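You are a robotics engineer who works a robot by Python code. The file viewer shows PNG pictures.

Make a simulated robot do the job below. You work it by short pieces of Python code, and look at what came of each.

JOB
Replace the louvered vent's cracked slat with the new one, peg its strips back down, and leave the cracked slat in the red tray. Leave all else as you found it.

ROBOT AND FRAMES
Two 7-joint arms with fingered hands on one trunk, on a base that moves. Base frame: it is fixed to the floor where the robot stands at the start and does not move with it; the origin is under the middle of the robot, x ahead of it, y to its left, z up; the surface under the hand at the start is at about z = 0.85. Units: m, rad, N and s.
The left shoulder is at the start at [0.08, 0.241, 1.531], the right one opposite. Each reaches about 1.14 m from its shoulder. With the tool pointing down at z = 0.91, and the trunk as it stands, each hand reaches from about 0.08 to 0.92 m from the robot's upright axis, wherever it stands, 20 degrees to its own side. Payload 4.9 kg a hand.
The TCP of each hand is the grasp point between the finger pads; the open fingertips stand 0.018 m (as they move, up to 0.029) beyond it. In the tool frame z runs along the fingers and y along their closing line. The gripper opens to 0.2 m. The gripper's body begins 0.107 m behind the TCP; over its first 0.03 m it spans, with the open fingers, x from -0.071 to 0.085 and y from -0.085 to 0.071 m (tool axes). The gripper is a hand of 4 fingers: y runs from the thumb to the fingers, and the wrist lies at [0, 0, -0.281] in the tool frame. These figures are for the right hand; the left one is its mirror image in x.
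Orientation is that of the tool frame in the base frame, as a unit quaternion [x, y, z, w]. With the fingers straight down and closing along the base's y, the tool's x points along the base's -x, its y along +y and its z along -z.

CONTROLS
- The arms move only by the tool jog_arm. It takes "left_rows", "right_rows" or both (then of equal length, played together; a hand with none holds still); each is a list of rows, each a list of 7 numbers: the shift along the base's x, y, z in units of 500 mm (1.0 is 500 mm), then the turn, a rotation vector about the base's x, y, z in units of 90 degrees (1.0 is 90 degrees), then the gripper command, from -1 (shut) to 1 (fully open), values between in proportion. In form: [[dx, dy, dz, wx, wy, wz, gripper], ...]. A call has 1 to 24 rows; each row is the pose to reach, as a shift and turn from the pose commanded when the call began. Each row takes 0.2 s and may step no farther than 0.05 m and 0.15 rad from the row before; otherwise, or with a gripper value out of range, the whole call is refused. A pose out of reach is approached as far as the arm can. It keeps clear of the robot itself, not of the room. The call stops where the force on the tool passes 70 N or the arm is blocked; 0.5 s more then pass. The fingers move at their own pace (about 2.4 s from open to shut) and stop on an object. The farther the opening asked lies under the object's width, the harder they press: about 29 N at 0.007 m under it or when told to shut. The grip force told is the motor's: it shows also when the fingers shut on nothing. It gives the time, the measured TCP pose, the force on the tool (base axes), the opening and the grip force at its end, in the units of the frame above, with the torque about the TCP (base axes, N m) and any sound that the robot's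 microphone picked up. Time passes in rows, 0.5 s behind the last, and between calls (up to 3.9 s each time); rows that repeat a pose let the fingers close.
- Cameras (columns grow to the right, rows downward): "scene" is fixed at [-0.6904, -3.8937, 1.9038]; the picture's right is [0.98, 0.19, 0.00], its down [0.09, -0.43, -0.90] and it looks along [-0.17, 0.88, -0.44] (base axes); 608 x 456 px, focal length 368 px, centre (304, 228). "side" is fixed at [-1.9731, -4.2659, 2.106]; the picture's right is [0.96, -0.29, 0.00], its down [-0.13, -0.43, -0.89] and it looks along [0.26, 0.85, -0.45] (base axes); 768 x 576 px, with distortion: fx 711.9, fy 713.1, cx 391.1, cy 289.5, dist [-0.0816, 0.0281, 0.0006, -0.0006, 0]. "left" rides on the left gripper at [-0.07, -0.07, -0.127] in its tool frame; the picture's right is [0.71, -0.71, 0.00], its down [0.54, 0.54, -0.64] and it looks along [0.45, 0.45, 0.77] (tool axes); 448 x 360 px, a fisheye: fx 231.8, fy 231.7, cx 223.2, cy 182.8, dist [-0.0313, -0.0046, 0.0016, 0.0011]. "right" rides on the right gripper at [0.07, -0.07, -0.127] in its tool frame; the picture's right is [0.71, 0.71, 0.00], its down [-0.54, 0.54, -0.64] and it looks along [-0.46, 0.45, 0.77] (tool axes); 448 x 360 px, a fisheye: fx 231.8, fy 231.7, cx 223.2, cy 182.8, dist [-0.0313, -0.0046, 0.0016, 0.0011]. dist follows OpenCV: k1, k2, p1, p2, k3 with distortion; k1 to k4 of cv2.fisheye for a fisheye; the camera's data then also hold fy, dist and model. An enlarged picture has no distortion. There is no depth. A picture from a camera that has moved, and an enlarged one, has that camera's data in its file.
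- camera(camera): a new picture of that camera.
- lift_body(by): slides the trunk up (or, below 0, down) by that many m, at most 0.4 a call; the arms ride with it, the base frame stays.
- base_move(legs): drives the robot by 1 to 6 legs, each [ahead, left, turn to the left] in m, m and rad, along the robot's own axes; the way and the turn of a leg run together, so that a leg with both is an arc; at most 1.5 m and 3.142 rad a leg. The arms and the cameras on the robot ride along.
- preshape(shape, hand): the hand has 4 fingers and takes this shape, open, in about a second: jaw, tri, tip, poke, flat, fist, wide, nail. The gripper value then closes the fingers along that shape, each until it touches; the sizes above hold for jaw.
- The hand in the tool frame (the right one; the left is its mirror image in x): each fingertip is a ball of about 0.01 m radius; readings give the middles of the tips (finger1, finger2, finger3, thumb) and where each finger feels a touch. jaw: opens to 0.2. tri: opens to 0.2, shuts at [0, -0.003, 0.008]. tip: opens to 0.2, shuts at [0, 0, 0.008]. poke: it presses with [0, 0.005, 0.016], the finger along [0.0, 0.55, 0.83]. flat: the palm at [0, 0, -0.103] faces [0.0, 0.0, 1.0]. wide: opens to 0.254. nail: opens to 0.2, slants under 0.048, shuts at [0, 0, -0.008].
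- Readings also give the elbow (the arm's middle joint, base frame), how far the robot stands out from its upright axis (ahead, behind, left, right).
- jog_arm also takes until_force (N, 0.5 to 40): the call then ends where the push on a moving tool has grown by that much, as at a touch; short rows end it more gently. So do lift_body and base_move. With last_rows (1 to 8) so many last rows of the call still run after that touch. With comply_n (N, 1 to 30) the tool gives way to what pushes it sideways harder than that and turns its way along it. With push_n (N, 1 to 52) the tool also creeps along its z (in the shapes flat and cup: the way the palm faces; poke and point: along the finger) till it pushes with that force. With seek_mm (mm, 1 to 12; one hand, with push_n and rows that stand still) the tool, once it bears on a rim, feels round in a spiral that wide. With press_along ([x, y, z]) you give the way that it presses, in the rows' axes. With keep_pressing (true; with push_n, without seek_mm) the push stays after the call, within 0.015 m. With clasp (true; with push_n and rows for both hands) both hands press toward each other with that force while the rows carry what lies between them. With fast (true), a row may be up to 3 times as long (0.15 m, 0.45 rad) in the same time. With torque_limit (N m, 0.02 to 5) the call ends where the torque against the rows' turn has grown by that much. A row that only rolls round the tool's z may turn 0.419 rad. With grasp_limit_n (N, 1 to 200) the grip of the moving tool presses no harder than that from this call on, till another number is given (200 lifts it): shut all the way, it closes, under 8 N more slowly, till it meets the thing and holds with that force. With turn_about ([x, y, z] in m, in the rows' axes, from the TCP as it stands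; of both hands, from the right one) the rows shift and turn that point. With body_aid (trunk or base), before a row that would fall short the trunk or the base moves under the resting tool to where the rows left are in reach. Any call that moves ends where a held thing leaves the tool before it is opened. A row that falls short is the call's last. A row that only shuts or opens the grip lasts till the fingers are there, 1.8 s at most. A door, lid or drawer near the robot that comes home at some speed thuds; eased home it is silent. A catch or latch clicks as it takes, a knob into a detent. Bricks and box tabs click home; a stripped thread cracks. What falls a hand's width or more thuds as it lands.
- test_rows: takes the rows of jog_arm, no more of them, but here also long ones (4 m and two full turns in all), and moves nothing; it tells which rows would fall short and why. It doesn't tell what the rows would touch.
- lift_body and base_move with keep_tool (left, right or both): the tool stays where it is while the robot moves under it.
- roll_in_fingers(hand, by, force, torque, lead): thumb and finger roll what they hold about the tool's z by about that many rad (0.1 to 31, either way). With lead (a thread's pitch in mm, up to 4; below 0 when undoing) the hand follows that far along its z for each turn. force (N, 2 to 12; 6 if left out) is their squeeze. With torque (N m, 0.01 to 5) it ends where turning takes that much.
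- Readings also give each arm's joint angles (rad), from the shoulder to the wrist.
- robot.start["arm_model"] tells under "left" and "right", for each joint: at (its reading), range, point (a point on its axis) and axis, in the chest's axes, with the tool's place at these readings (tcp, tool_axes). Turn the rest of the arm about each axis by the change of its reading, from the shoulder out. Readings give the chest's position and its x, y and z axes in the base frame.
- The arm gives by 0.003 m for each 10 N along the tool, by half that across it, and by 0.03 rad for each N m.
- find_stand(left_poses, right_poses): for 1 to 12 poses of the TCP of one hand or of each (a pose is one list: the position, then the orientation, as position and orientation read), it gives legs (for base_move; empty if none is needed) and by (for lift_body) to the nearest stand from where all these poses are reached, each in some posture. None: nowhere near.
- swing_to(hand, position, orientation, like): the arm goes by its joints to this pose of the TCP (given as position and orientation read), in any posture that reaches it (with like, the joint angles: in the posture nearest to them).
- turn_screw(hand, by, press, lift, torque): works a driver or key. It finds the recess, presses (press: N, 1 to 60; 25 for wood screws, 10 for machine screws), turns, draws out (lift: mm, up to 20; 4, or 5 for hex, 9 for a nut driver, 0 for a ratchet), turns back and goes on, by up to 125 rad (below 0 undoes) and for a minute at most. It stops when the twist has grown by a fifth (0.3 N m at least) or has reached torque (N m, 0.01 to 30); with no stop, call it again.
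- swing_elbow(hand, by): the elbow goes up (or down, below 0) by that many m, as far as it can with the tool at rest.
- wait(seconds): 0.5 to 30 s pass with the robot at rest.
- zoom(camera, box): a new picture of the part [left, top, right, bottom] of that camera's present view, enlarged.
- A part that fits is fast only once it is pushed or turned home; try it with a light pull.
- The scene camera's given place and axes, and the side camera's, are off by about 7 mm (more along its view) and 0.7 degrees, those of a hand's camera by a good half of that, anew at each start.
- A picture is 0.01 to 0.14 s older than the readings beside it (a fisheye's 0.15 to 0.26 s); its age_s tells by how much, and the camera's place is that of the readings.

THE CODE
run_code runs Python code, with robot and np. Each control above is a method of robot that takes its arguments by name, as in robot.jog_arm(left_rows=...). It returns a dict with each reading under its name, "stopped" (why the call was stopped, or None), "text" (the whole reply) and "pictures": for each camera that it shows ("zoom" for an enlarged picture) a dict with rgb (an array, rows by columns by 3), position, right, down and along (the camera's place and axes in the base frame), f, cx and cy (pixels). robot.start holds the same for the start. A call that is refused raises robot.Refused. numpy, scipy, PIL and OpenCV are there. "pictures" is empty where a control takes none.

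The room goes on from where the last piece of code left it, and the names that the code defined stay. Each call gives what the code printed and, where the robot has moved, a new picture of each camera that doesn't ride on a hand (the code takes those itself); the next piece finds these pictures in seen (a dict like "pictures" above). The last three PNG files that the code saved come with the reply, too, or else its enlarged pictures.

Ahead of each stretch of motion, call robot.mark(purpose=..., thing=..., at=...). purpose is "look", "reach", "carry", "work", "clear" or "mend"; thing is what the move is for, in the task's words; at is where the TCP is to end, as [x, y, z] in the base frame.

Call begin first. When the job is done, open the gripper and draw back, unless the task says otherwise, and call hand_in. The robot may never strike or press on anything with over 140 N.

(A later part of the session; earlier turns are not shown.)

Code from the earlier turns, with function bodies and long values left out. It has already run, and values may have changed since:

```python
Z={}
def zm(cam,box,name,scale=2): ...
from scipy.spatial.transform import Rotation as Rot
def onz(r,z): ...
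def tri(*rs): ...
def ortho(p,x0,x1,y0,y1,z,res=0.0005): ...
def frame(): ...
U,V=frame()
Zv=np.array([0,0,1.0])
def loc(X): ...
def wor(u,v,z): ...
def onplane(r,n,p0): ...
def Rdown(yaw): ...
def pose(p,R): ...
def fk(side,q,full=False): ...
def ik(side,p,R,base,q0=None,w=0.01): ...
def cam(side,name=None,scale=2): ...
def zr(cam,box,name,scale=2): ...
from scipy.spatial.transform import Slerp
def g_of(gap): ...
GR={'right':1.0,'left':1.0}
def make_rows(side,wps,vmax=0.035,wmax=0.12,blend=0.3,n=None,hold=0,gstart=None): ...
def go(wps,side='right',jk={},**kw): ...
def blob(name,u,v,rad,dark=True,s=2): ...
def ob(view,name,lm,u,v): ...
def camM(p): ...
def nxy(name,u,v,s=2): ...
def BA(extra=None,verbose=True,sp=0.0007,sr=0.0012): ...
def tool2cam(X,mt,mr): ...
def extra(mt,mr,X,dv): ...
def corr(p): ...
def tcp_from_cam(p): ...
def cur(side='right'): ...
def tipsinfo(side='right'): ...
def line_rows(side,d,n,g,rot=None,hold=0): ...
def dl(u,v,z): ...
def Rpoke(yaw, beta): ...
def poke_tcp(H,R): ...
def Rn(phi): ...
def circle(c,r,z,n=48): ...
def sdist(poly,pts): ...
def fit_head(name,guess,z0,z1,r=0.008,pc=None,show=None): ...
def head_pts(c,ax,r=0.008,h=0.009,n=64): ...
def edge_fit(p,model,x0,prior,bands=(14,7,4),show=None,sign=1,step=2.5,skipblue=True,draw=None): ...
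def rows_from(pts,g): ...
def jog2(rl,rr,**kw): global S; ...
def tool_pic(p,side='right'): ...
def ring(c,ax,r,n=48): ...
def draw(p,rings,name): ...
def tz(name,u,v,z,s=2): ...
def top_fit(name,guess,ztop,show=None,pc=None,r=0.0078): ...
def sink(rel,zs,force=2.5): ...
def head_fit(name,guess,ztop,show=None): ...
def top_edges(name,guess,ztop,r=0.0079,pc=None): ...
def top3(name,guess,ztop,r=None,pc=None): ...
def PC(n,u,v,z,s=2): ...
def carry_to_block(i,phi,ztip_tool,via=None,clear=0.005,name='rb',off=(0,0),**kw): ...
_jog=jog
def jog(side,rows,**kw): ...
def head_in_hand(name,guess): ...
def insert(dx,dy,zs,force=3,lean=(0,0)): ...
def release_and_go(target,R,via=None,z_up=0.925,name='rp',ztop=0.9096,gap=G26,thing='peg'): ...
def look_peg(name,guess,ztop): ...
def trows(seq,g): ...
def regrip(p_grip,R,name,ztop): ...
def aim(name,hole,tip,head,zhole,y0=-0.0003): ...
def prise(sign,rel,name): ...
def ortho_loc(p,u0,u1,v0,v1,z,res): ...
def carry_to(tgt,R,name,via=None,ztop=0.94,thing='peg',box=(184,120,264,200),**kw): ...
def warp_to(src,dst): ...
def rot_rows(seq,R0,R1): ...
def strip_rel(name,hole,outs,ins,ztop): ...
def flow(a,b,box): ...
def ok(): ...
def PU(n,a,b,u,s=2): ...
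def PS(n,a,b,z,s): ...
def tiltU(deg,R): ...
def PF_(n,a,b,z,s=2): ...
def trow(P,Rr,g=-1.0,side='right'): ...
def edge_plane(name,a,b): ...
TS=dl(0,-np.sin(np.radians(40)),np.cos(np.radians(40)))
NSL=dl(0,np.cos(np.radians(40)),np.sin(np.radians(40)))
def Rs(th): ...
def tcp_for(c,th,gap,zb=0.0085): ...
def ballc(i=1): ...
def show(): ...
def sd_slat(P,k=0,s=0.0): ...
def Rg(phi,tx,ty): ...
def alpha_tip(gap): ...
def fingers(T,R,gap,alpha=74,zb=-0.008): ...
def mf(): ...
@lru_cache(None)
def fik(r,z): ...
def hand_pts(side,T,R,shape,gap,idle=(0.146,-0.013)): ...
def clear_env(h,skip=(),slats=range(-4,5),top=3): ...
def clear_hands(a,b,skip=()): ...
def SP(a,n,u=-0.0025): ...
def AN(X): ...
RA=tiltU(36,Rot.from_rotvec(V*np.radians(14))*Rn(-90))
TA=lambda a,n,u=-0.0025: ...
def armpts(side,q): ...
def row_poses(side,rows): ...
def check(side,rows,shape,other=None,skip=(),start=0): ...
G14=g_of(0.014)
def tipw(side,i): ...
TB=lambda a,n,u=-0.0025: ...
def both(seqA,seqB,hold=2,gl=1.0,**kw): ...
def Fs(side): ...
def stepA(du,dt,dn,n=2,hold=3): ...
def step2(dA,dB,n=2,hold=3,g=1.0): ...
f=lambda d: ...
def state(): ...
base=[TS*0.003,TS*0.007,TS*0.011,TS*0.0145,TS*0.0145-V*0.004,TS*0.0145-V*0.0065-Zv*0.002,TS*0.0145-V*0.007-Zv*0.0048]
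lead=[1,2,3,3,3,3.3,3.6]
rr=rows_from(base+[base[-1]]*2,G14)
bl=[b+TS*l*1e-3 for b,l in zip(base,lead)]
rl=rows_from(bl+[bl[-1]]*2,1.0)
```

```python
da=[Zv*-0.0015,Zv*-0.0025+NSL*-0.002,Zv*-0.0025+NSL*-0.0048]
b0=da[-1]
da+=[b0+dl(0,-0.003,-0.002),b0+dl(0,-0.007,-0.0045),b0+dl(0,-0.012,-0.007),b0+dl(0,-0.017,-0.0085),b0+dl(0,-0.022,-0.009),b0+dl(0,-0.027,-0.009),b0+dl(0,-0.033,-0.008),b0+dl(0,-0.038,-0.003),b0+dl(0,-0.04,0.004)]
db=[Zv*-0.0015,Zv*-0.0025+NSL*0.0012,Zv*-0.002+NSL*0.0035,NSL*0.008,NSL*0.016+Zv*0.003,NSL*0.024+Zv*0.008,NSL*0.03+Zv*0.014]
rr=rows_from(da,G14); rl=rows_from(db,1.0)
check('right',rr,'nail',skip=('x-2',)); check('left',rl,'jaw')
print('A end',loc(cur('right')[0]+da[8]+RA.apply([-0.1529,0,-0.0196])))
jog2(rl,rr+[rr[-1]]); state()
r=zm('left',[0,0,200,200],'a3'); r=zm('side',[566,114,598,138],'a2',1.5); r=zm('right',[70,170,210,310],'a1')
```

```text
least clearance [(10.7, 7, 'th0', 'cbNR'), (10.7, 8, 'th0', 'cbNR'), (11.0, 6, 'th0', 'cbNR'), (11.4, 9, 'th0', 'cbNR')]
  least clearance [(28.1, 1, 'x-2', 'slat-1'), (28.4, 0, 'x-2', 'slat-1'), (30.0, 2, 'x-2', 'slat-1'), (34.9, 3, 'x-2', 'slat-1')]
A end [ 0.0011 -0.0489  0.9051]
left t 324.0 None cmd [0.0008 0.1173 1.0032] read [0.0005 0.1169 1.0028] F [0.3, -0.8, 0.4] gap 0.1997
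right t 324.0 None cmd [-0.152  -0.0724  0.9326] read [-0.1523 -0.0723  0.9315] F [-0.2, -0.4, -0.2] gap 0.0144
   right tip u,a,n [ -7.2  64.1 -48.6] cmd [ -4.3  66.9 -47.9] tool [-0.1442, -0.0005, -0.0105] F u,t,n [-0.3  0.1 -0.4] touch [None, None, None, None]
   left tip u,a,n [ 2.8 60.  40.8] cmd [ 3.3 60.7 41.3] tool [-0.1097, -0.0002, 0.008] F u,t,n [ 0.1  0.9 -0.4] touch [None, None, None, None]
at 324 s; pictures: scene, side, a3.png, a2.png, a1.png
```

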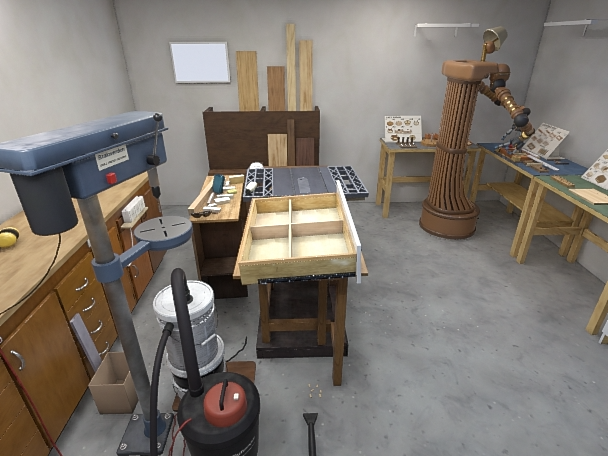

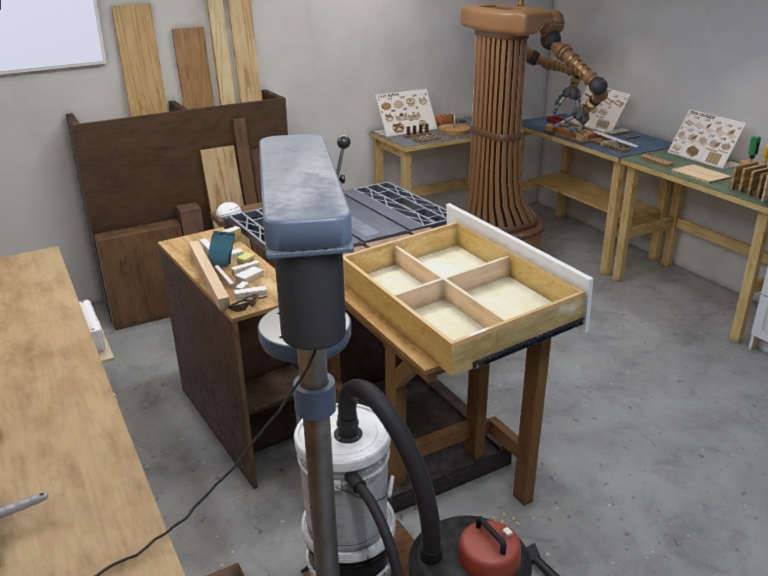

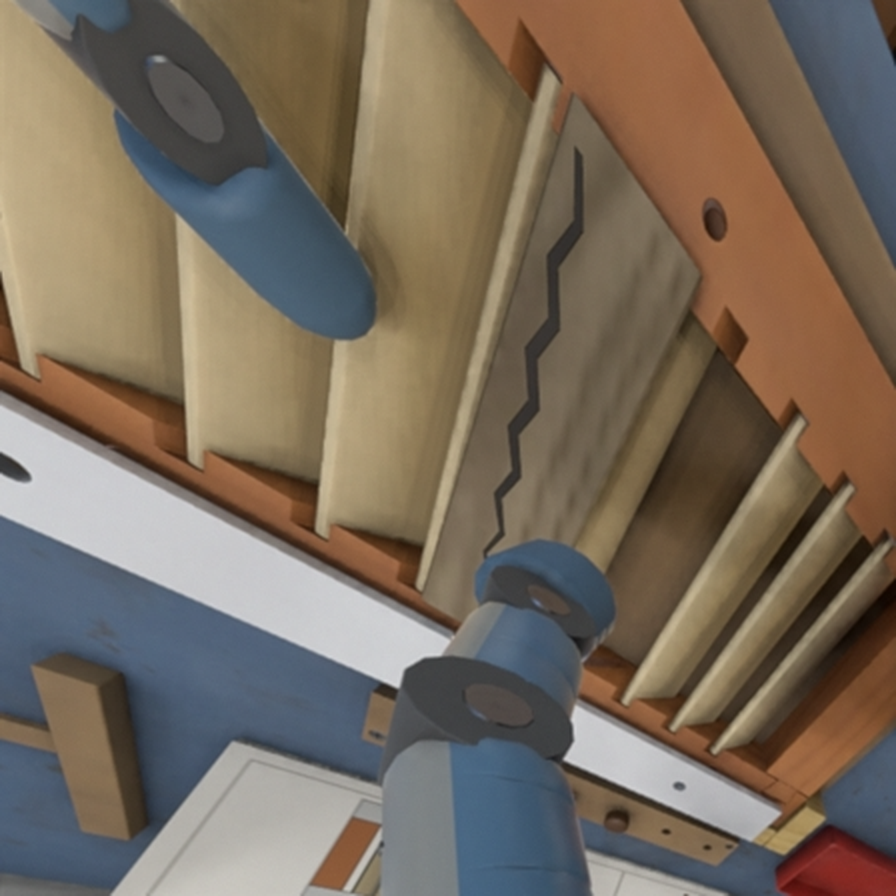

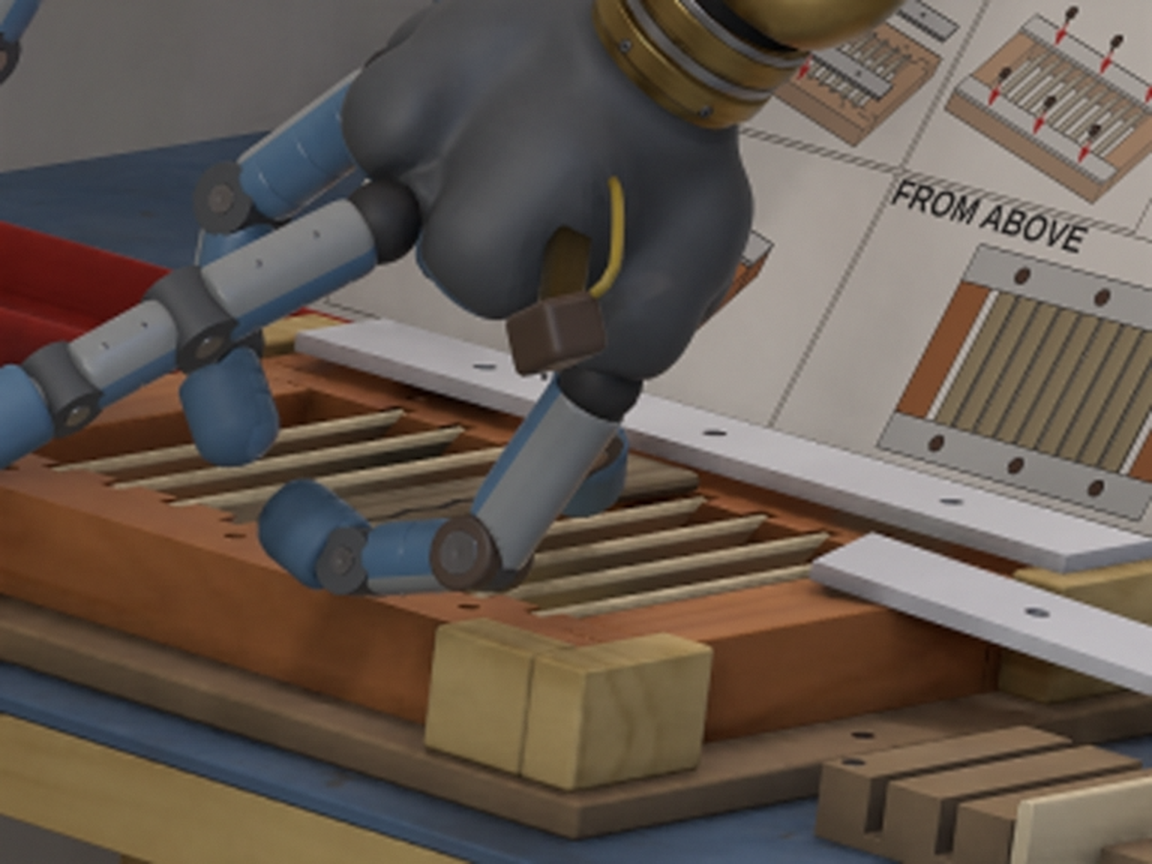

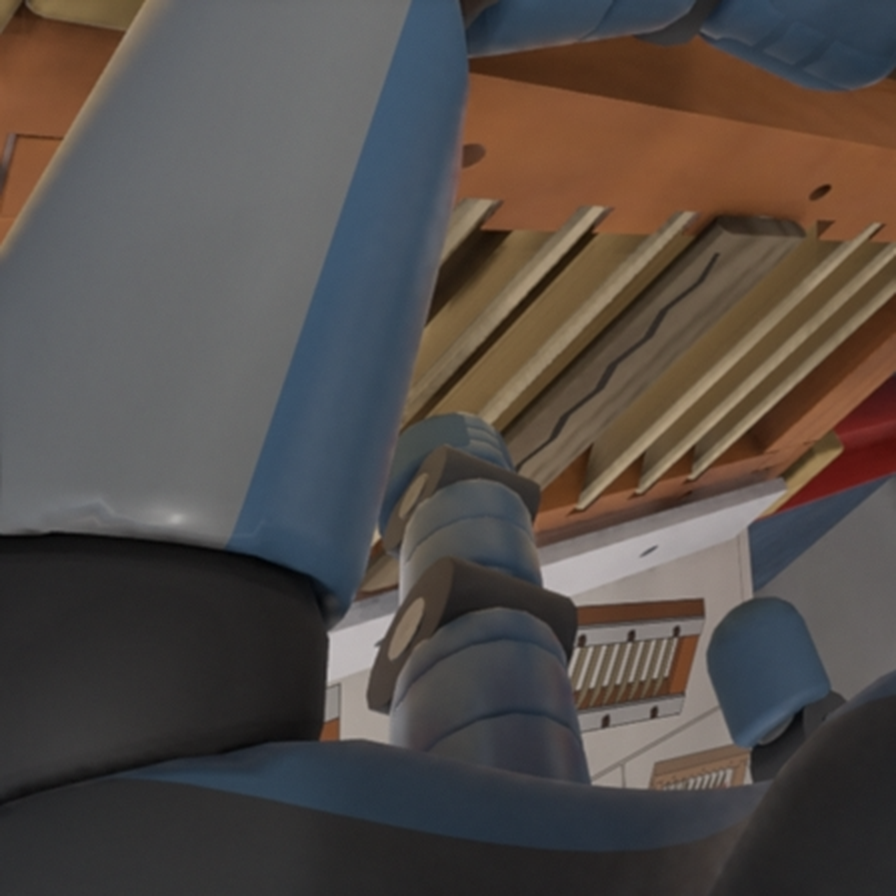

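```python
P=lambda a,b,z:PS('a3',a,b,z,2)
print('hole (-0.085,0.0025)',P(714,219,0.8965))
print('empty slot near (-0.075,0.0122)/( -0.075,0.0208)',P(727,308,0.8965),P(748,338,0.8965))
print('k-2 near slot',P(521,17,0.8965),'k-2 top far',P(420,585,0.894))
for nm,q in (('near -v',(572,93)),('near +v',(701,277)),('far -v',(421,594)),('+v edge',(575,540))): print(nm,P(*q,0.8995))
print('far strip inner',P(0,392,0.9035),P(400,610,0.9035),P(780,812,0.9035),'outer',P(0,540,0.9035),P(752,842,0.9035),'hole',P(679,786,0.9035),P(8,466,0.9035))
print('right cam: slat near corners',PC('a1',722,217,0.9005),PC('a1',800,228,0.9005),'hole',PC('a1',820,191,0.8965))
cam('left','a4'); 
```

```text
hole (-0.085,0.0025) [-0.0865  0.0009  0.8965]
empty slot near (-0.075,0.0122)/( -0.075,0.0208) [-0.0763  0.0116  0.8965] [-0.0762  0.0193  0.8965]
k-2 near slot [-0.0766 -0.0411  0.8965] k-2 top far [ 0.0698 -0.0353  0.894 ]
near -v [-0.0759 -0.0301  0.8995]
near +v [-0.0754  0.0035  0.8995]
far -v [ 0.0697 -0.0331  0.8995]
+v edge [0.0125 0.0016 0.8995]
far strip inner [ 0.0763 -0.1135  0.9035] [ 0.0786 -0.0364  0.9035] [0.0804 0.156  0.9035] outer [ 0.1272 -0.12    0.9035] [0.1175 0.1586 0.9035] hole [0.0987 0.0906 0.9035] [ 0.0984 -0.1152  0.9035]
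right cam: slat near corners [-0.077  -0.0271  0.9005] [-0.0745  0.0049  0.9005] hole [-0.0843  0.006   0.8965]
at 324 s; pictures: a4.png
```

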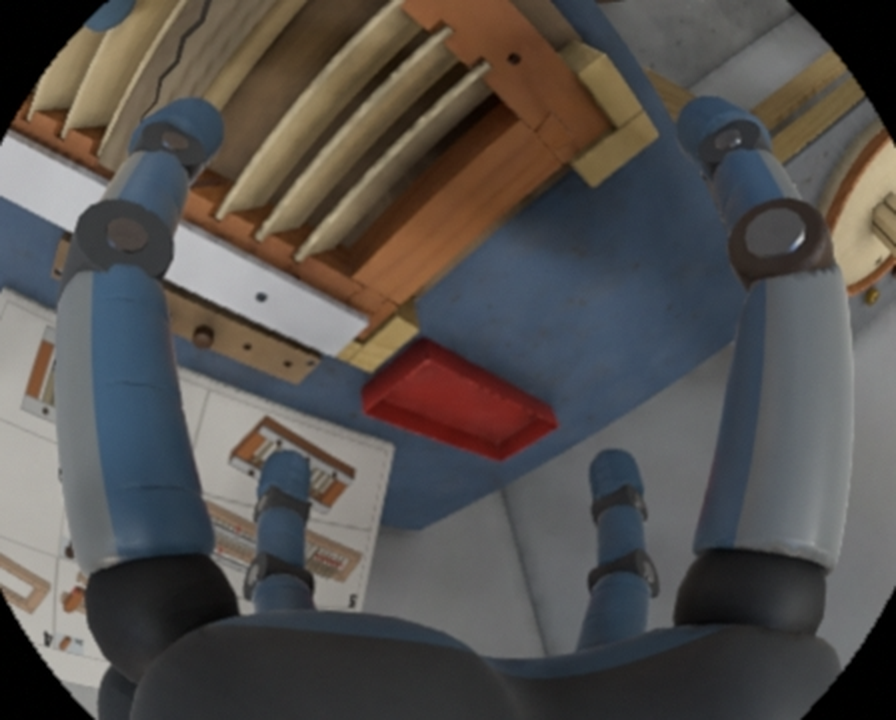

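```python
NEW=wor(-0.0255,-0.3296,0.894); CRK=wor(0.005,-0.0136,0.8985)
robot.mark(purpose='reach',thing='new slat',at=[float(x) for x in NEW])
p,R=cur(); sl=Slerp([0,1],Rot.concatenate([R,Rn(-45)]))
rows=make_rows('right',[(p+dl(0,-0.02,0.03),sl(0.1),0.2),(wor(-0.10,-0.21,0.995),sl(0.62),1.0)],vmax=0.036,wmax=0.12)
rows=[r[:6]+[G14] for r in rows[:2]]+[r[:6]+[1.0] for r in rows[2:]]
check('right',rows,'nail'); print(len(rows),robot.test_rows(right_rows=rows)['text'][:40])
jog('right',rows,grasp_limit_n=12)
if ok():
    S=robot.preshape(shape='jaw',hand='right'); GR['right']=1.0
    S=robot.preshape(shape='nail',hand='left'); GR['left']=1.0
    G30=g_of(0.030); G44=g_of(0.044); RL=Rn(91.2)
    rr=make_rows('right',[(NEW+Zv*0.085,Rn(-45),G30),(NEW+Zv*0.035,Rn(-45),G30)],n=15,hold=2)
    pl,Rl=cur('left'); sl=Slerp([0,1],Rot.concatenate([Rl,RL]))
    rl=make_rows('left',[(wor(0.005,0.01,0.975),sl(0.82),G44),(CRK+Zv*0.028,RL,G44)],n=15,hold=2)
    print(min(clear_hands(hand_pts('right',a[0],a[1],'jaw',0.2 if i<6 else 0.1),hand_pts('left',b[0],b[1],'nail',0.2 if i<6 else 0.1)) for i,(a,b) in enumerate(zip(row_poses('right',rr),row_poses('left',rl)))))
    check('left',rl,'nail'); t=robot.test_rows(left_rows=rl,right_rows=rr)['text']; print(t[:60])
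    if t.startswith('every'):
        robot.mark(purpose='reach',thing='cracked slat',at=[float(x) for x in CRK])
        jog2(rl,rr); tipsinfo('left'); tipsinfo()
        r=zm('left',[150,85,300,235],'a3'); r=zm('right',[150,85,300,235],'a1'); cam('right','a2')
```

```text
least clearance [(24.1, 0, 'x-2', 'slat-4'), (33.6, 1, 'x-2', 'ramp'), (38.4, 2, 'x-2', 'ramp'), (46.9, 3, 'x-2', 'ramp')]
7 every row is in reach
right fingertips a
t 325.8 | stop None | cmd [-0.1   -0.21   0.995] read [-0.1002 -0.2114  0.9952] avg [-0.0998 -0.2107  0.9952] zax [-0.03  0.26] yaw -27.73 F [-0.4  0.3 -0.3] gap 0.146 gf 0.2
(np.float64(77.3), 'f22', 'x-2')
  least clearance [(30.6, 14, 'th2', 'slat0'), (30.6, 15, 'th2', 'slat0'), (30.6, 16, 'th2', 'slat0'), (38.9, 13, 'th2', 'slat0')]
every row is in reach
left fingertips at the last pose, as n
left t 331.4 None cmd [ 0.005  -0.0136  0.9265] read [ 0.0047 -0.0128  0.9275] F [0.9, -0.6, 0.1] gap 0.0421
right t 331.4 None cmd [-0.0255 -0.3296  0.929 ] read [-0.0257 -0.3278  0.9292] F [-0.5, 0.2, -0.1] gap 0.0303
  tips [[-0.1429, 0.0002, -0.011], [-0.0001, 0.0306, -0.0081], [0.1463, -0.0003, -0.014], [0.0001, -0.031, -0.0085]] {'left_mean force': [-0.33, -0.3, 0.13], 'right_mean force': [-0.5, 0.35, -0.75]}
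  tips [[0.0238, -0.0003, 0.0079], [-0.0002, 0.0236, 0.0083], [-0.0255, 0.0, 0.0082], [-0.0005, -0.0242, 0.0077]] {'left_mean force': [-0.33, -0.3, 0.13], 'right_mean force': [-0.5, 0.35, -0.75]}
at 331 s; pictures: scene, side, a3.png, a1.png, a2.png
```

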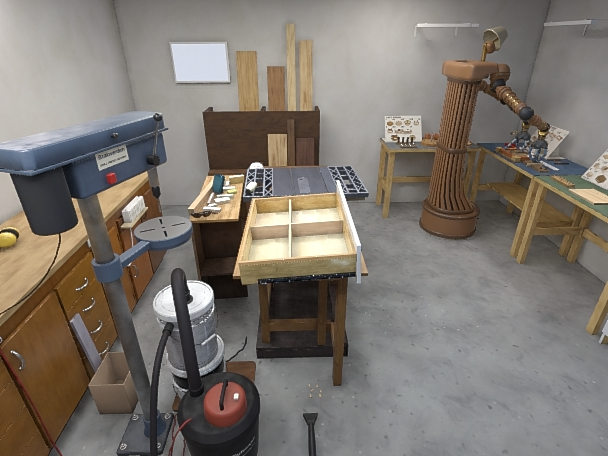

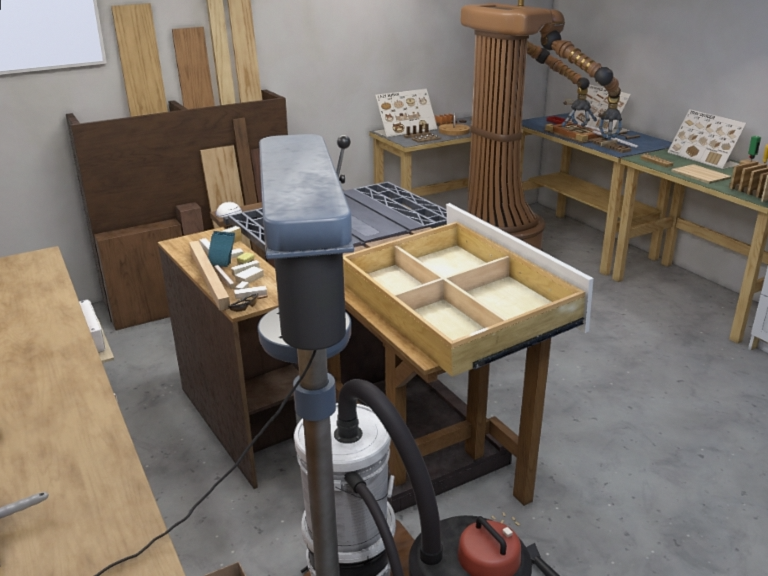

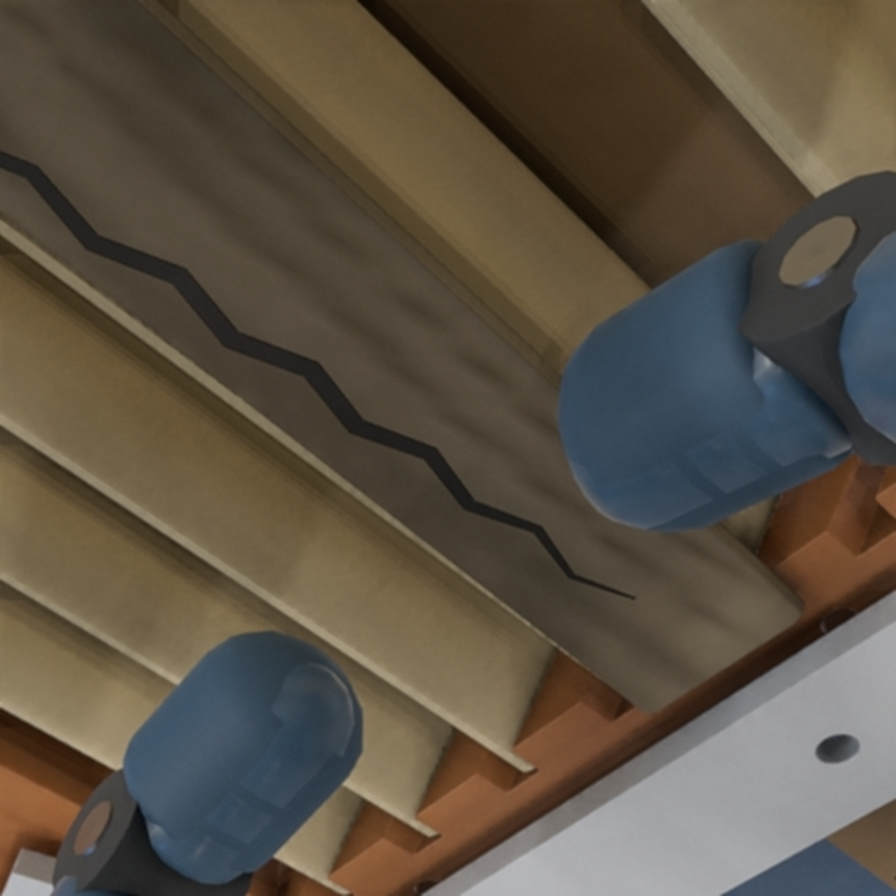

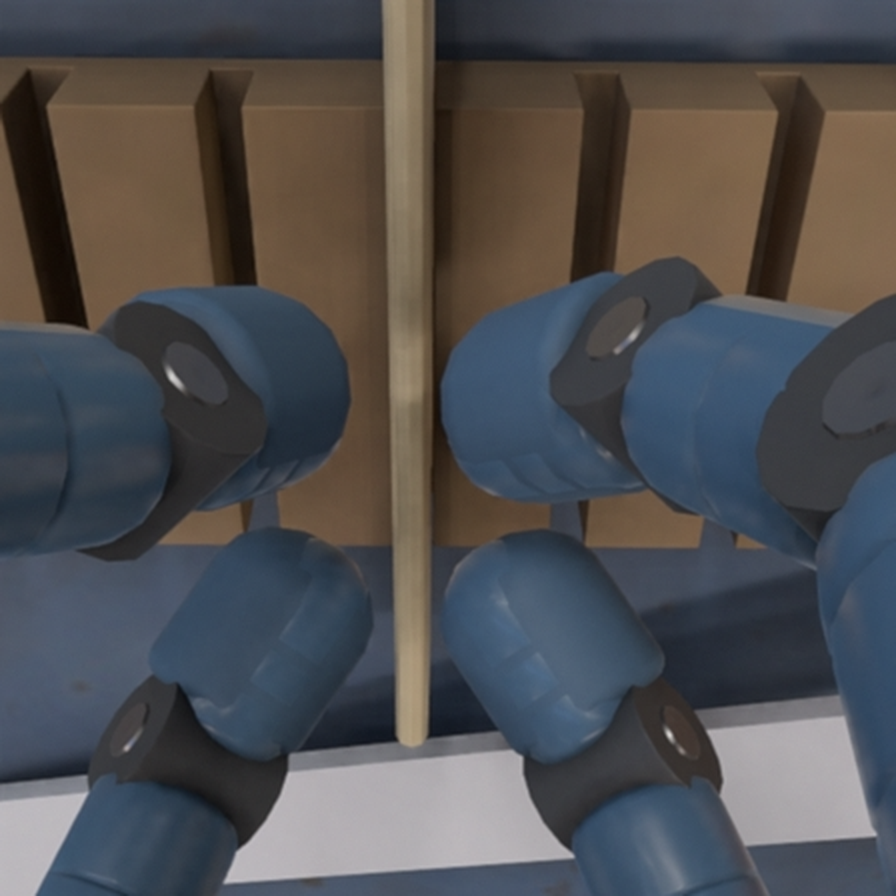

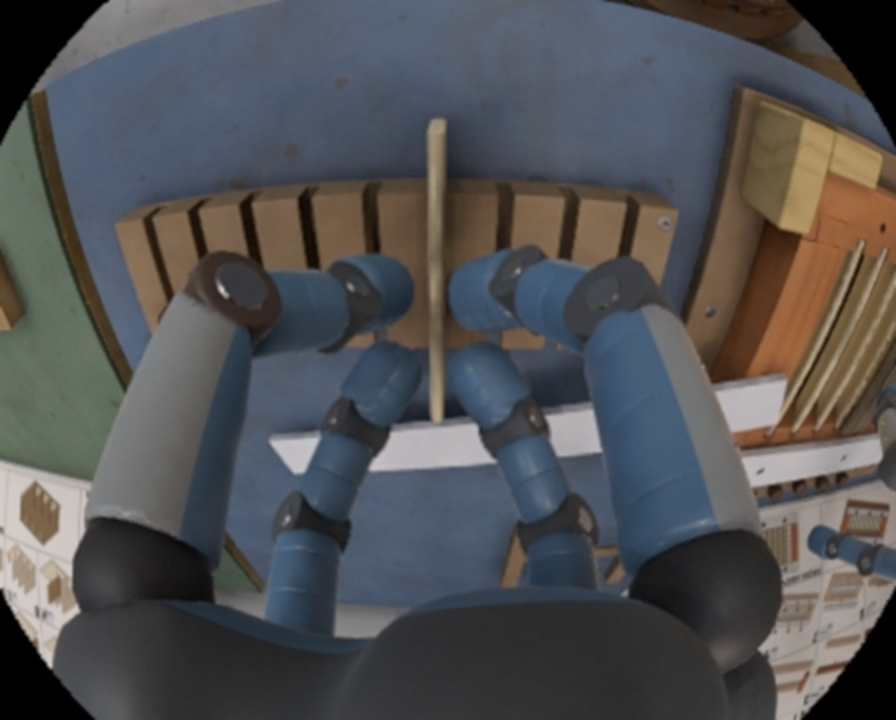

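```python
P=lambda a,b,z:PS('a3',a,b,z,2)
for nm,q,z in (('-v',(0,213),0.9005),('-v',(553,643),0.9005),('-v far',(655,712),0.9005),('+v',(150,0),0.898),('+v',(560,385),0.898),('+v far',(805,606),0.898),('k-3 top far',(530,770),0.894),('strip hole',(837,748),0.9035),('strip inner',(440,895),0.9035),('strip inner',(895,592),0.9035)): print(nm,P(*q,z))
print(loc(S['left_position']), loc(Z['a3']['position']-Rot.from_quat(S['left_orientation']).apply([-0.07,-0.07,-0.127])))
```

```text
-v [-0.0577 -0.0279  0.9005]
-v [ 0.0494 -0.0295  0.9005]
-v far [ 0.0746 -0.0283  0.9005]
+v [-0.0586  0.0059  0.898 ]
+v [0.0148 0.0042 0.898 ]
+v far [0.0754 0.0039 0.898 ]
k-3 top far [ 0.0753 -0.0589  0.894 ]
strip hole [ 0.1024 -0.0099  0.9035]
strip inner [ 0.0813 -0.0902  0.9035]
strip inner [0.0785 0.0175 0.9035]
[ 0.0047 -0.0128  0.9275] [ 0.0068 -0.0126  0.9278]
at 331 s; pictures: none, as the robot has not moved
```

```python
pl=cur('left')[0]; d=wor(0.005,-0.0133,0.8975)-pl
_jog('left',rows_from([d*0.25,d*0.55,d*0.8,d*0.95,d,d],G44),grasp_limit_n=7)
if ok():
    _jog('left',rows_from([Zv*0]*2,-1.0),grasp_limit_n=7); tipsinfo('left')
    R_=Rot.from_quat(S['left_orientation']); print([None if t is None else loc(np.array(S['left_position'])+R_.apply(t)) for t in (S.get('left_touch') or [])])
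r=zm('left',[150,85,300,235],'a3'); r=zm('side',[566,114,598,138],'a2',1.5)
```

```text
t 332.7 | stop None | cmd [ 0.005  -0.0133  0.8975] read [ 0.0057 -0.0115  0.8977] avg [ 0.0057 -0.0115  0.8977] zax [-0.002 -0.002] yaw 178.82 F [ 0.7 -0.5 -0.5] gap 0.0425 gf 0.0
t 334.4 | stop None | cmd [ 0.005  -0.0133  0.8975] read [ 0.0056 -0.0114  0.8978] avg [ 0.0056 -0.0114  0.8978] zax [-0.002 -0.002] yaw 178.82 F [0.7 0.5 0.2] gap 0.0263 gf 6.6
  tips [[-0.1287, -0.0002, -0.0005], [0.0005, 0.0229, -0.0073], [0.1286, -0.0001, -0.0012], [-0.0001, -0.0223, -0.008]] {'left_mean force': [0.0, 0.04, 0.24], 'left_touch': [None, [0.0, 0.017, 0.0009], None, [-0.0003, -0.0172, 0.0009]], 'right_mean force': [-0.07, 0.07, 0.19]}
[None, array([ 0.0052, -0.0284,  0.8969]), None, array([0.0056, 0.0058, 0.8969])]
at 334 s; pictures: scene, side, a3.png, a2.png
```

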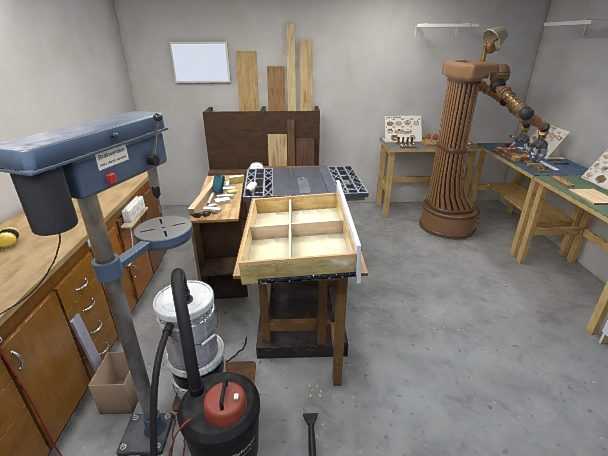

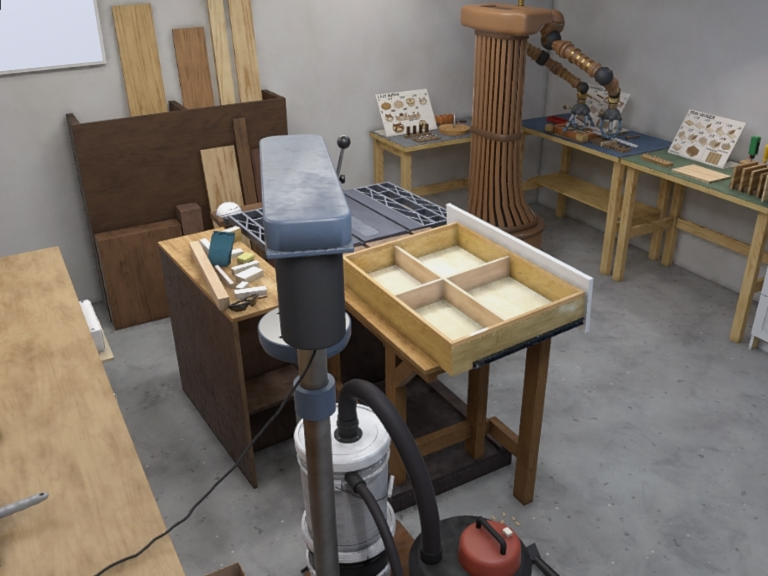

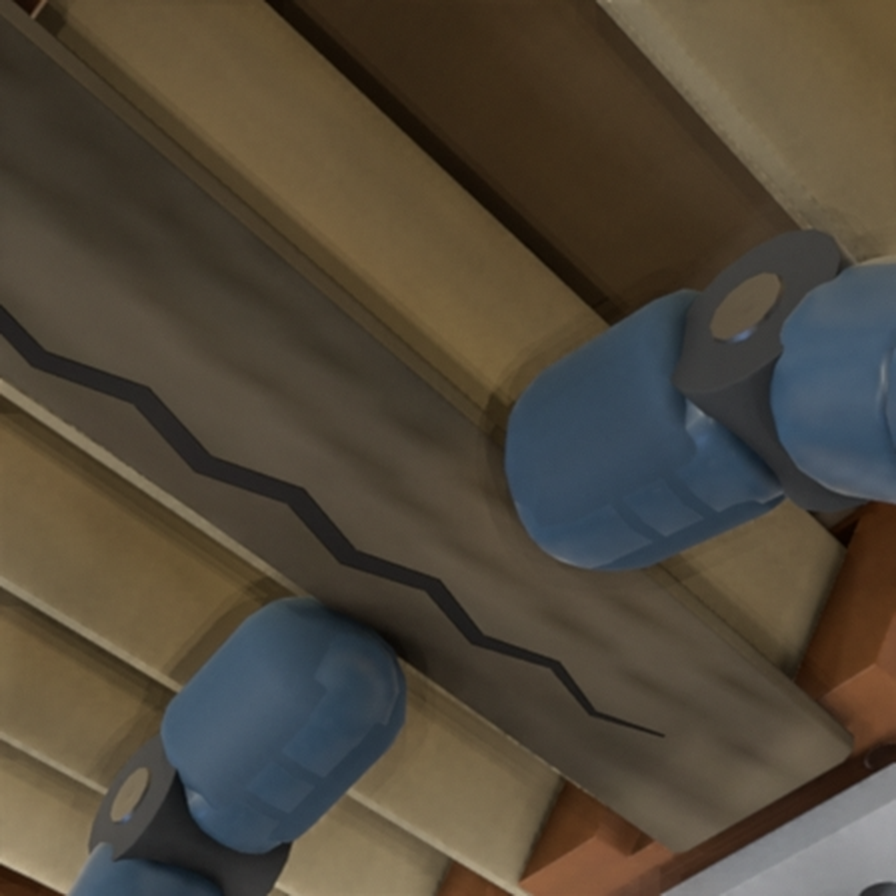

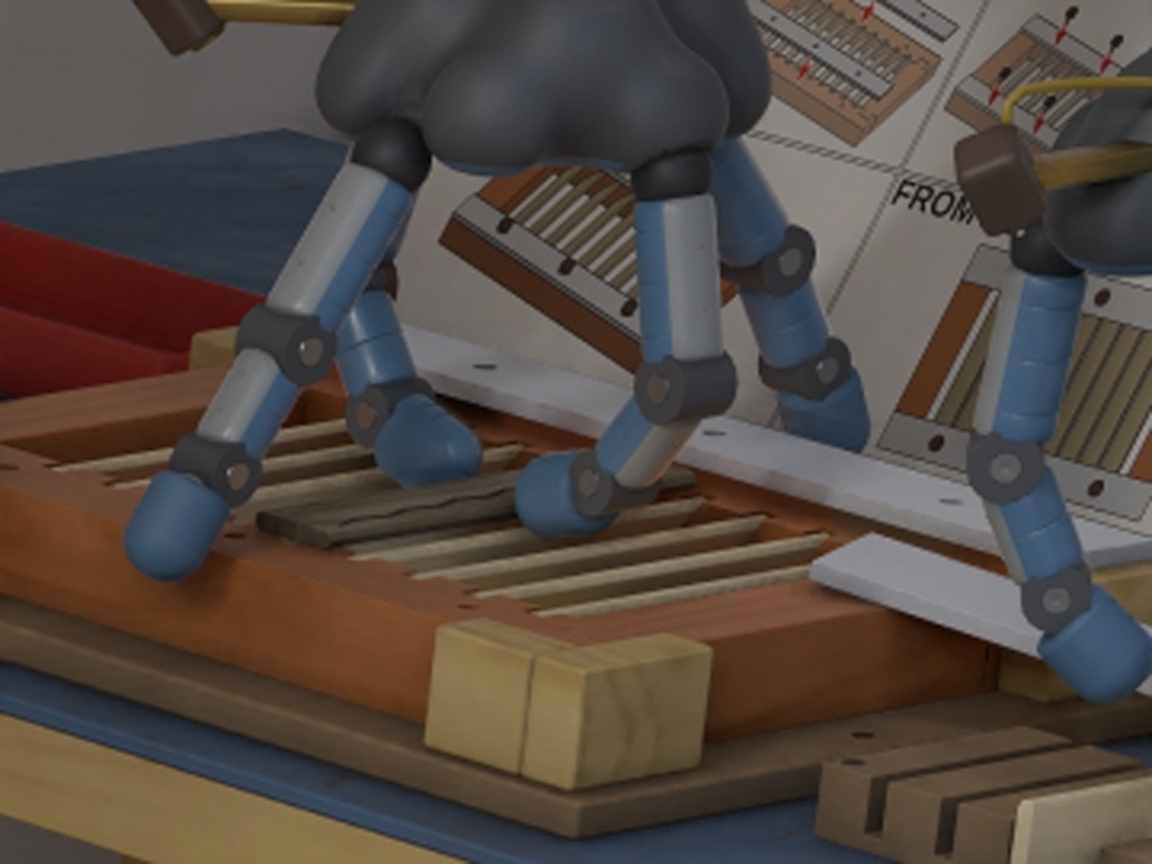

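```python
print('tray',[PS('a4',a,b,0.88,2).round(4).tolist() for a,b in ((425,342),(557,417),(502,458),(361,400))])
robot.mark(purpose='carry',thing='cracked slat',at=[float(x) for x in wor(0.143,0.337,0.88)])
_jog('left',rows_from([Zv*0.003,Zv*0.009,Zv*0.017,Zv*0.026,Zv*0.036,Zv*0.045],-1.0)); tipsinfo('left')
r=zm('side',[566,108,606,138],'a2',1.5); cam('left','a5')
```

```text
tray [[0.0881, 0.219, 0.88], [0.0915, 0.4131, 0.88], [0.1773, 0.4271, 0.88], [0.1703, 0.2231, 0.88]]
t 336.0 | stop None | cmd [ 0.005  -0.0133  0.9425] read [ 0.0054 -0.0129  0.9431] avg [ 0.0054 -0.0129  0.9431] zax [-0.    -0.002] yaw 178.82 F [-0.1 -0.2 -0.3] gap 0.0255 gf 6.9
  tips [[-0.1157, -0.0001, 0.0055], [0.0, 0.0225, -0.0066], [0.1157, 0.0, 0.0069], [-0.0001, -0.0223, -0.008]] {'left_touch': [None, [-0.0005, 0.0163, 0.0002], None, [-0.0001, -0.0175, 0.0008]]}
at 336 s; pictures: scene, side, a2.png, a5.png
```

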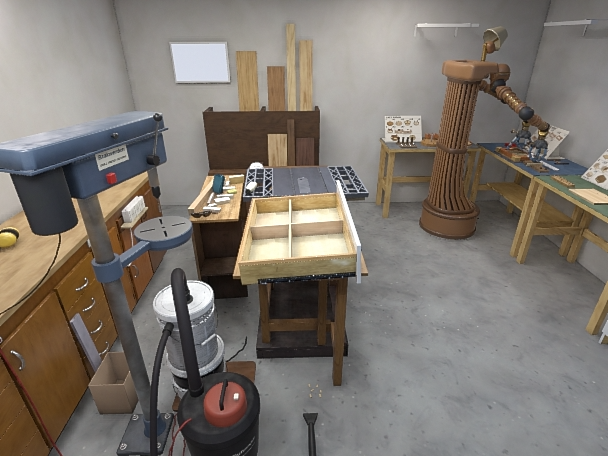

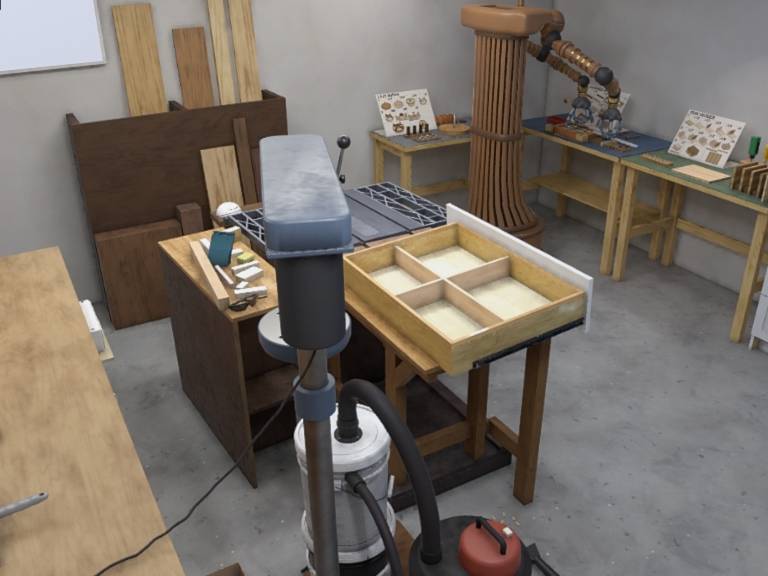

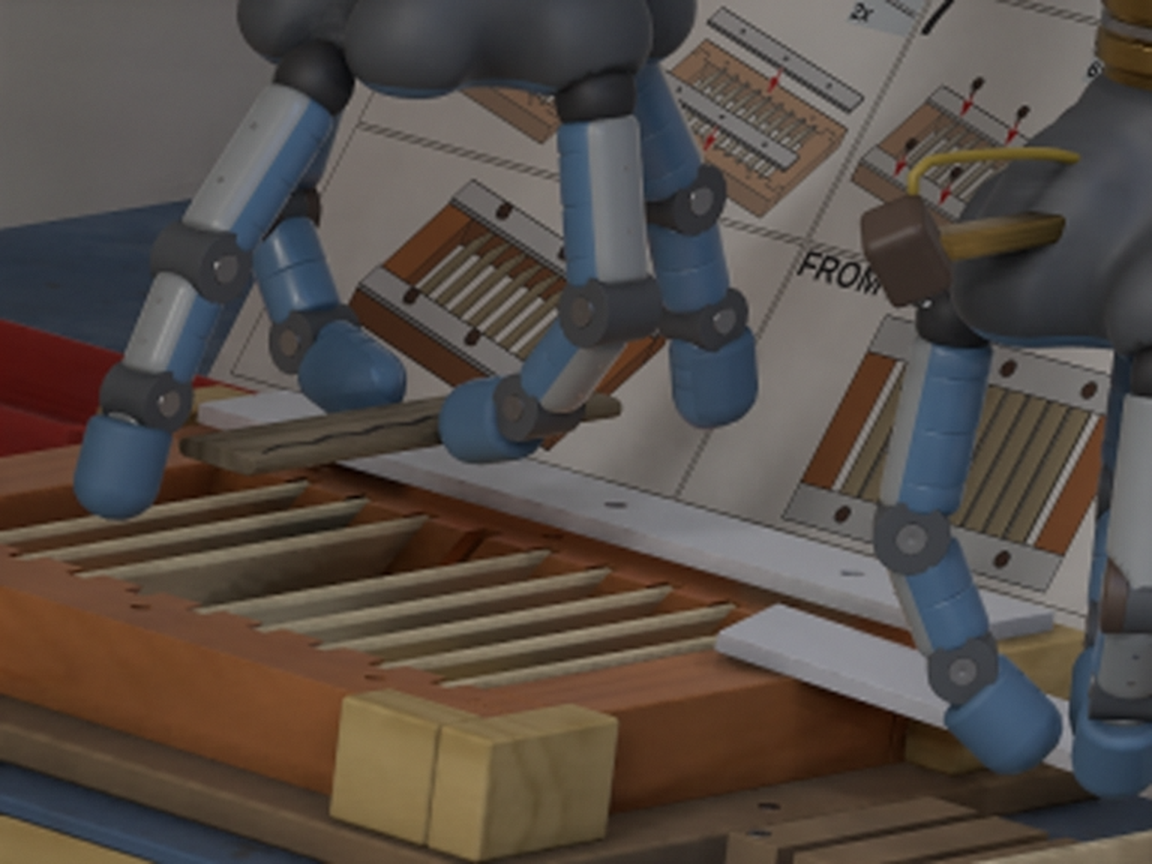

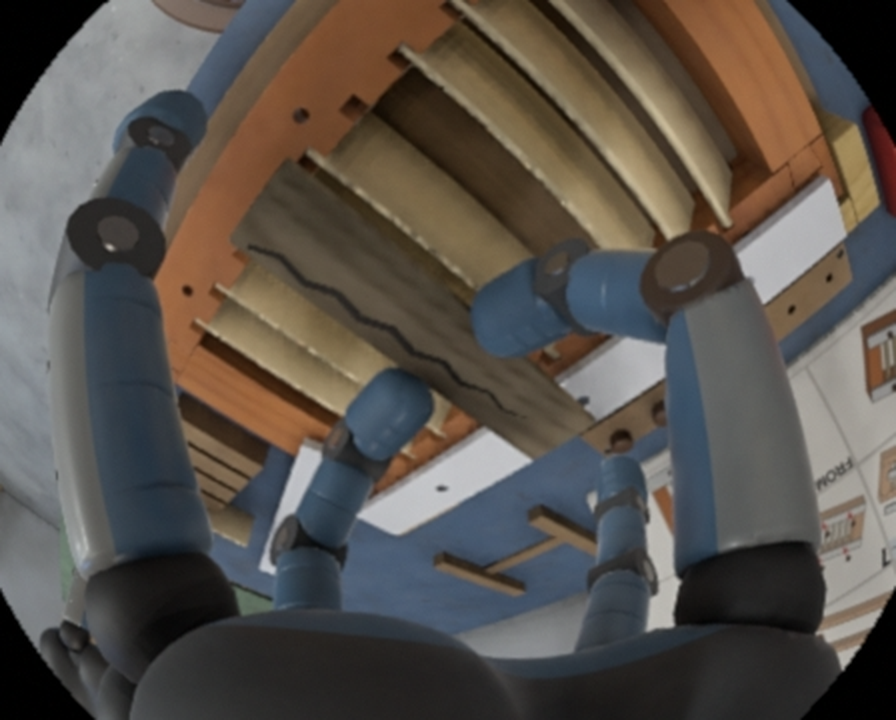

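```python
pl,Rl=cur('left'); sl=Slerp([0,1],Rot.concatenate([Rl,Rn(0)]))
rl=make_rows('left',[(wor(0.06,0.2,0.955),sl(0.72),-1.0),(wor(0.135,0.328,0.925),Rn(0),-1.0)],vmax=0.032,wmax=0.11,hold=2)
def check2(side,rows,shape,gap,idle=(0.146,-0.013)):
    w=sorted((float(e[0]),i,e[1],e[2]) for i,(p,R,g) in enumerate(row_poses(side,rows)) for e in clear_env(hand_pts(side,p,R,shape,gap,idle),top=1)); print('  least',w[:3])
check2('left',rl,'nail',0.026,(0.116,0.006)); t=robot.test_rows(left_rows=rl)['text']; print(len(rl),t[:40])
if t.startswith('every'):
    jog('left',rl); tipsinfo('left'); cam('left','a5'); r=zm('side',[545,100,585,130],'a2',1.5)
```

```text
least [(17.3, 15, 'x-2', 'cbFL'), (18.0, 14, 'x-2', 'cbFL'), (20.2, 13, 'x-2', 'fstrip')]
19 every row is in reach
left fingertips at
t 340.0 | stop None | cmd [0.135 0.328 0.925] read [0.1343 0.3287 0.9259] avg [0.1343 0.3287 0.9259] zax [-0.001  0.002] yaw -90.25 F [ 1.2 -0.7 -0.8] gap 0.0255 gf 6.6
  tips [[-0.1157, -0.0001, 0.0055], [0.0, 0.0225, -0.0066], [0.1157, 0.0, 0.0069], [-0.0001, -0.0223, -0.008]] {'left_mean force': [0.24, 0.08, -0.45], 'left_touch': [None, [-0.0008, 0.0167, 0.0007], None, [-0.0013, -0.017, 0.001]], 'right_mean force': [0.05, 0.09, 0.06]}
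at 340 s; pictures: scene, side, a5.png, a2.png
```

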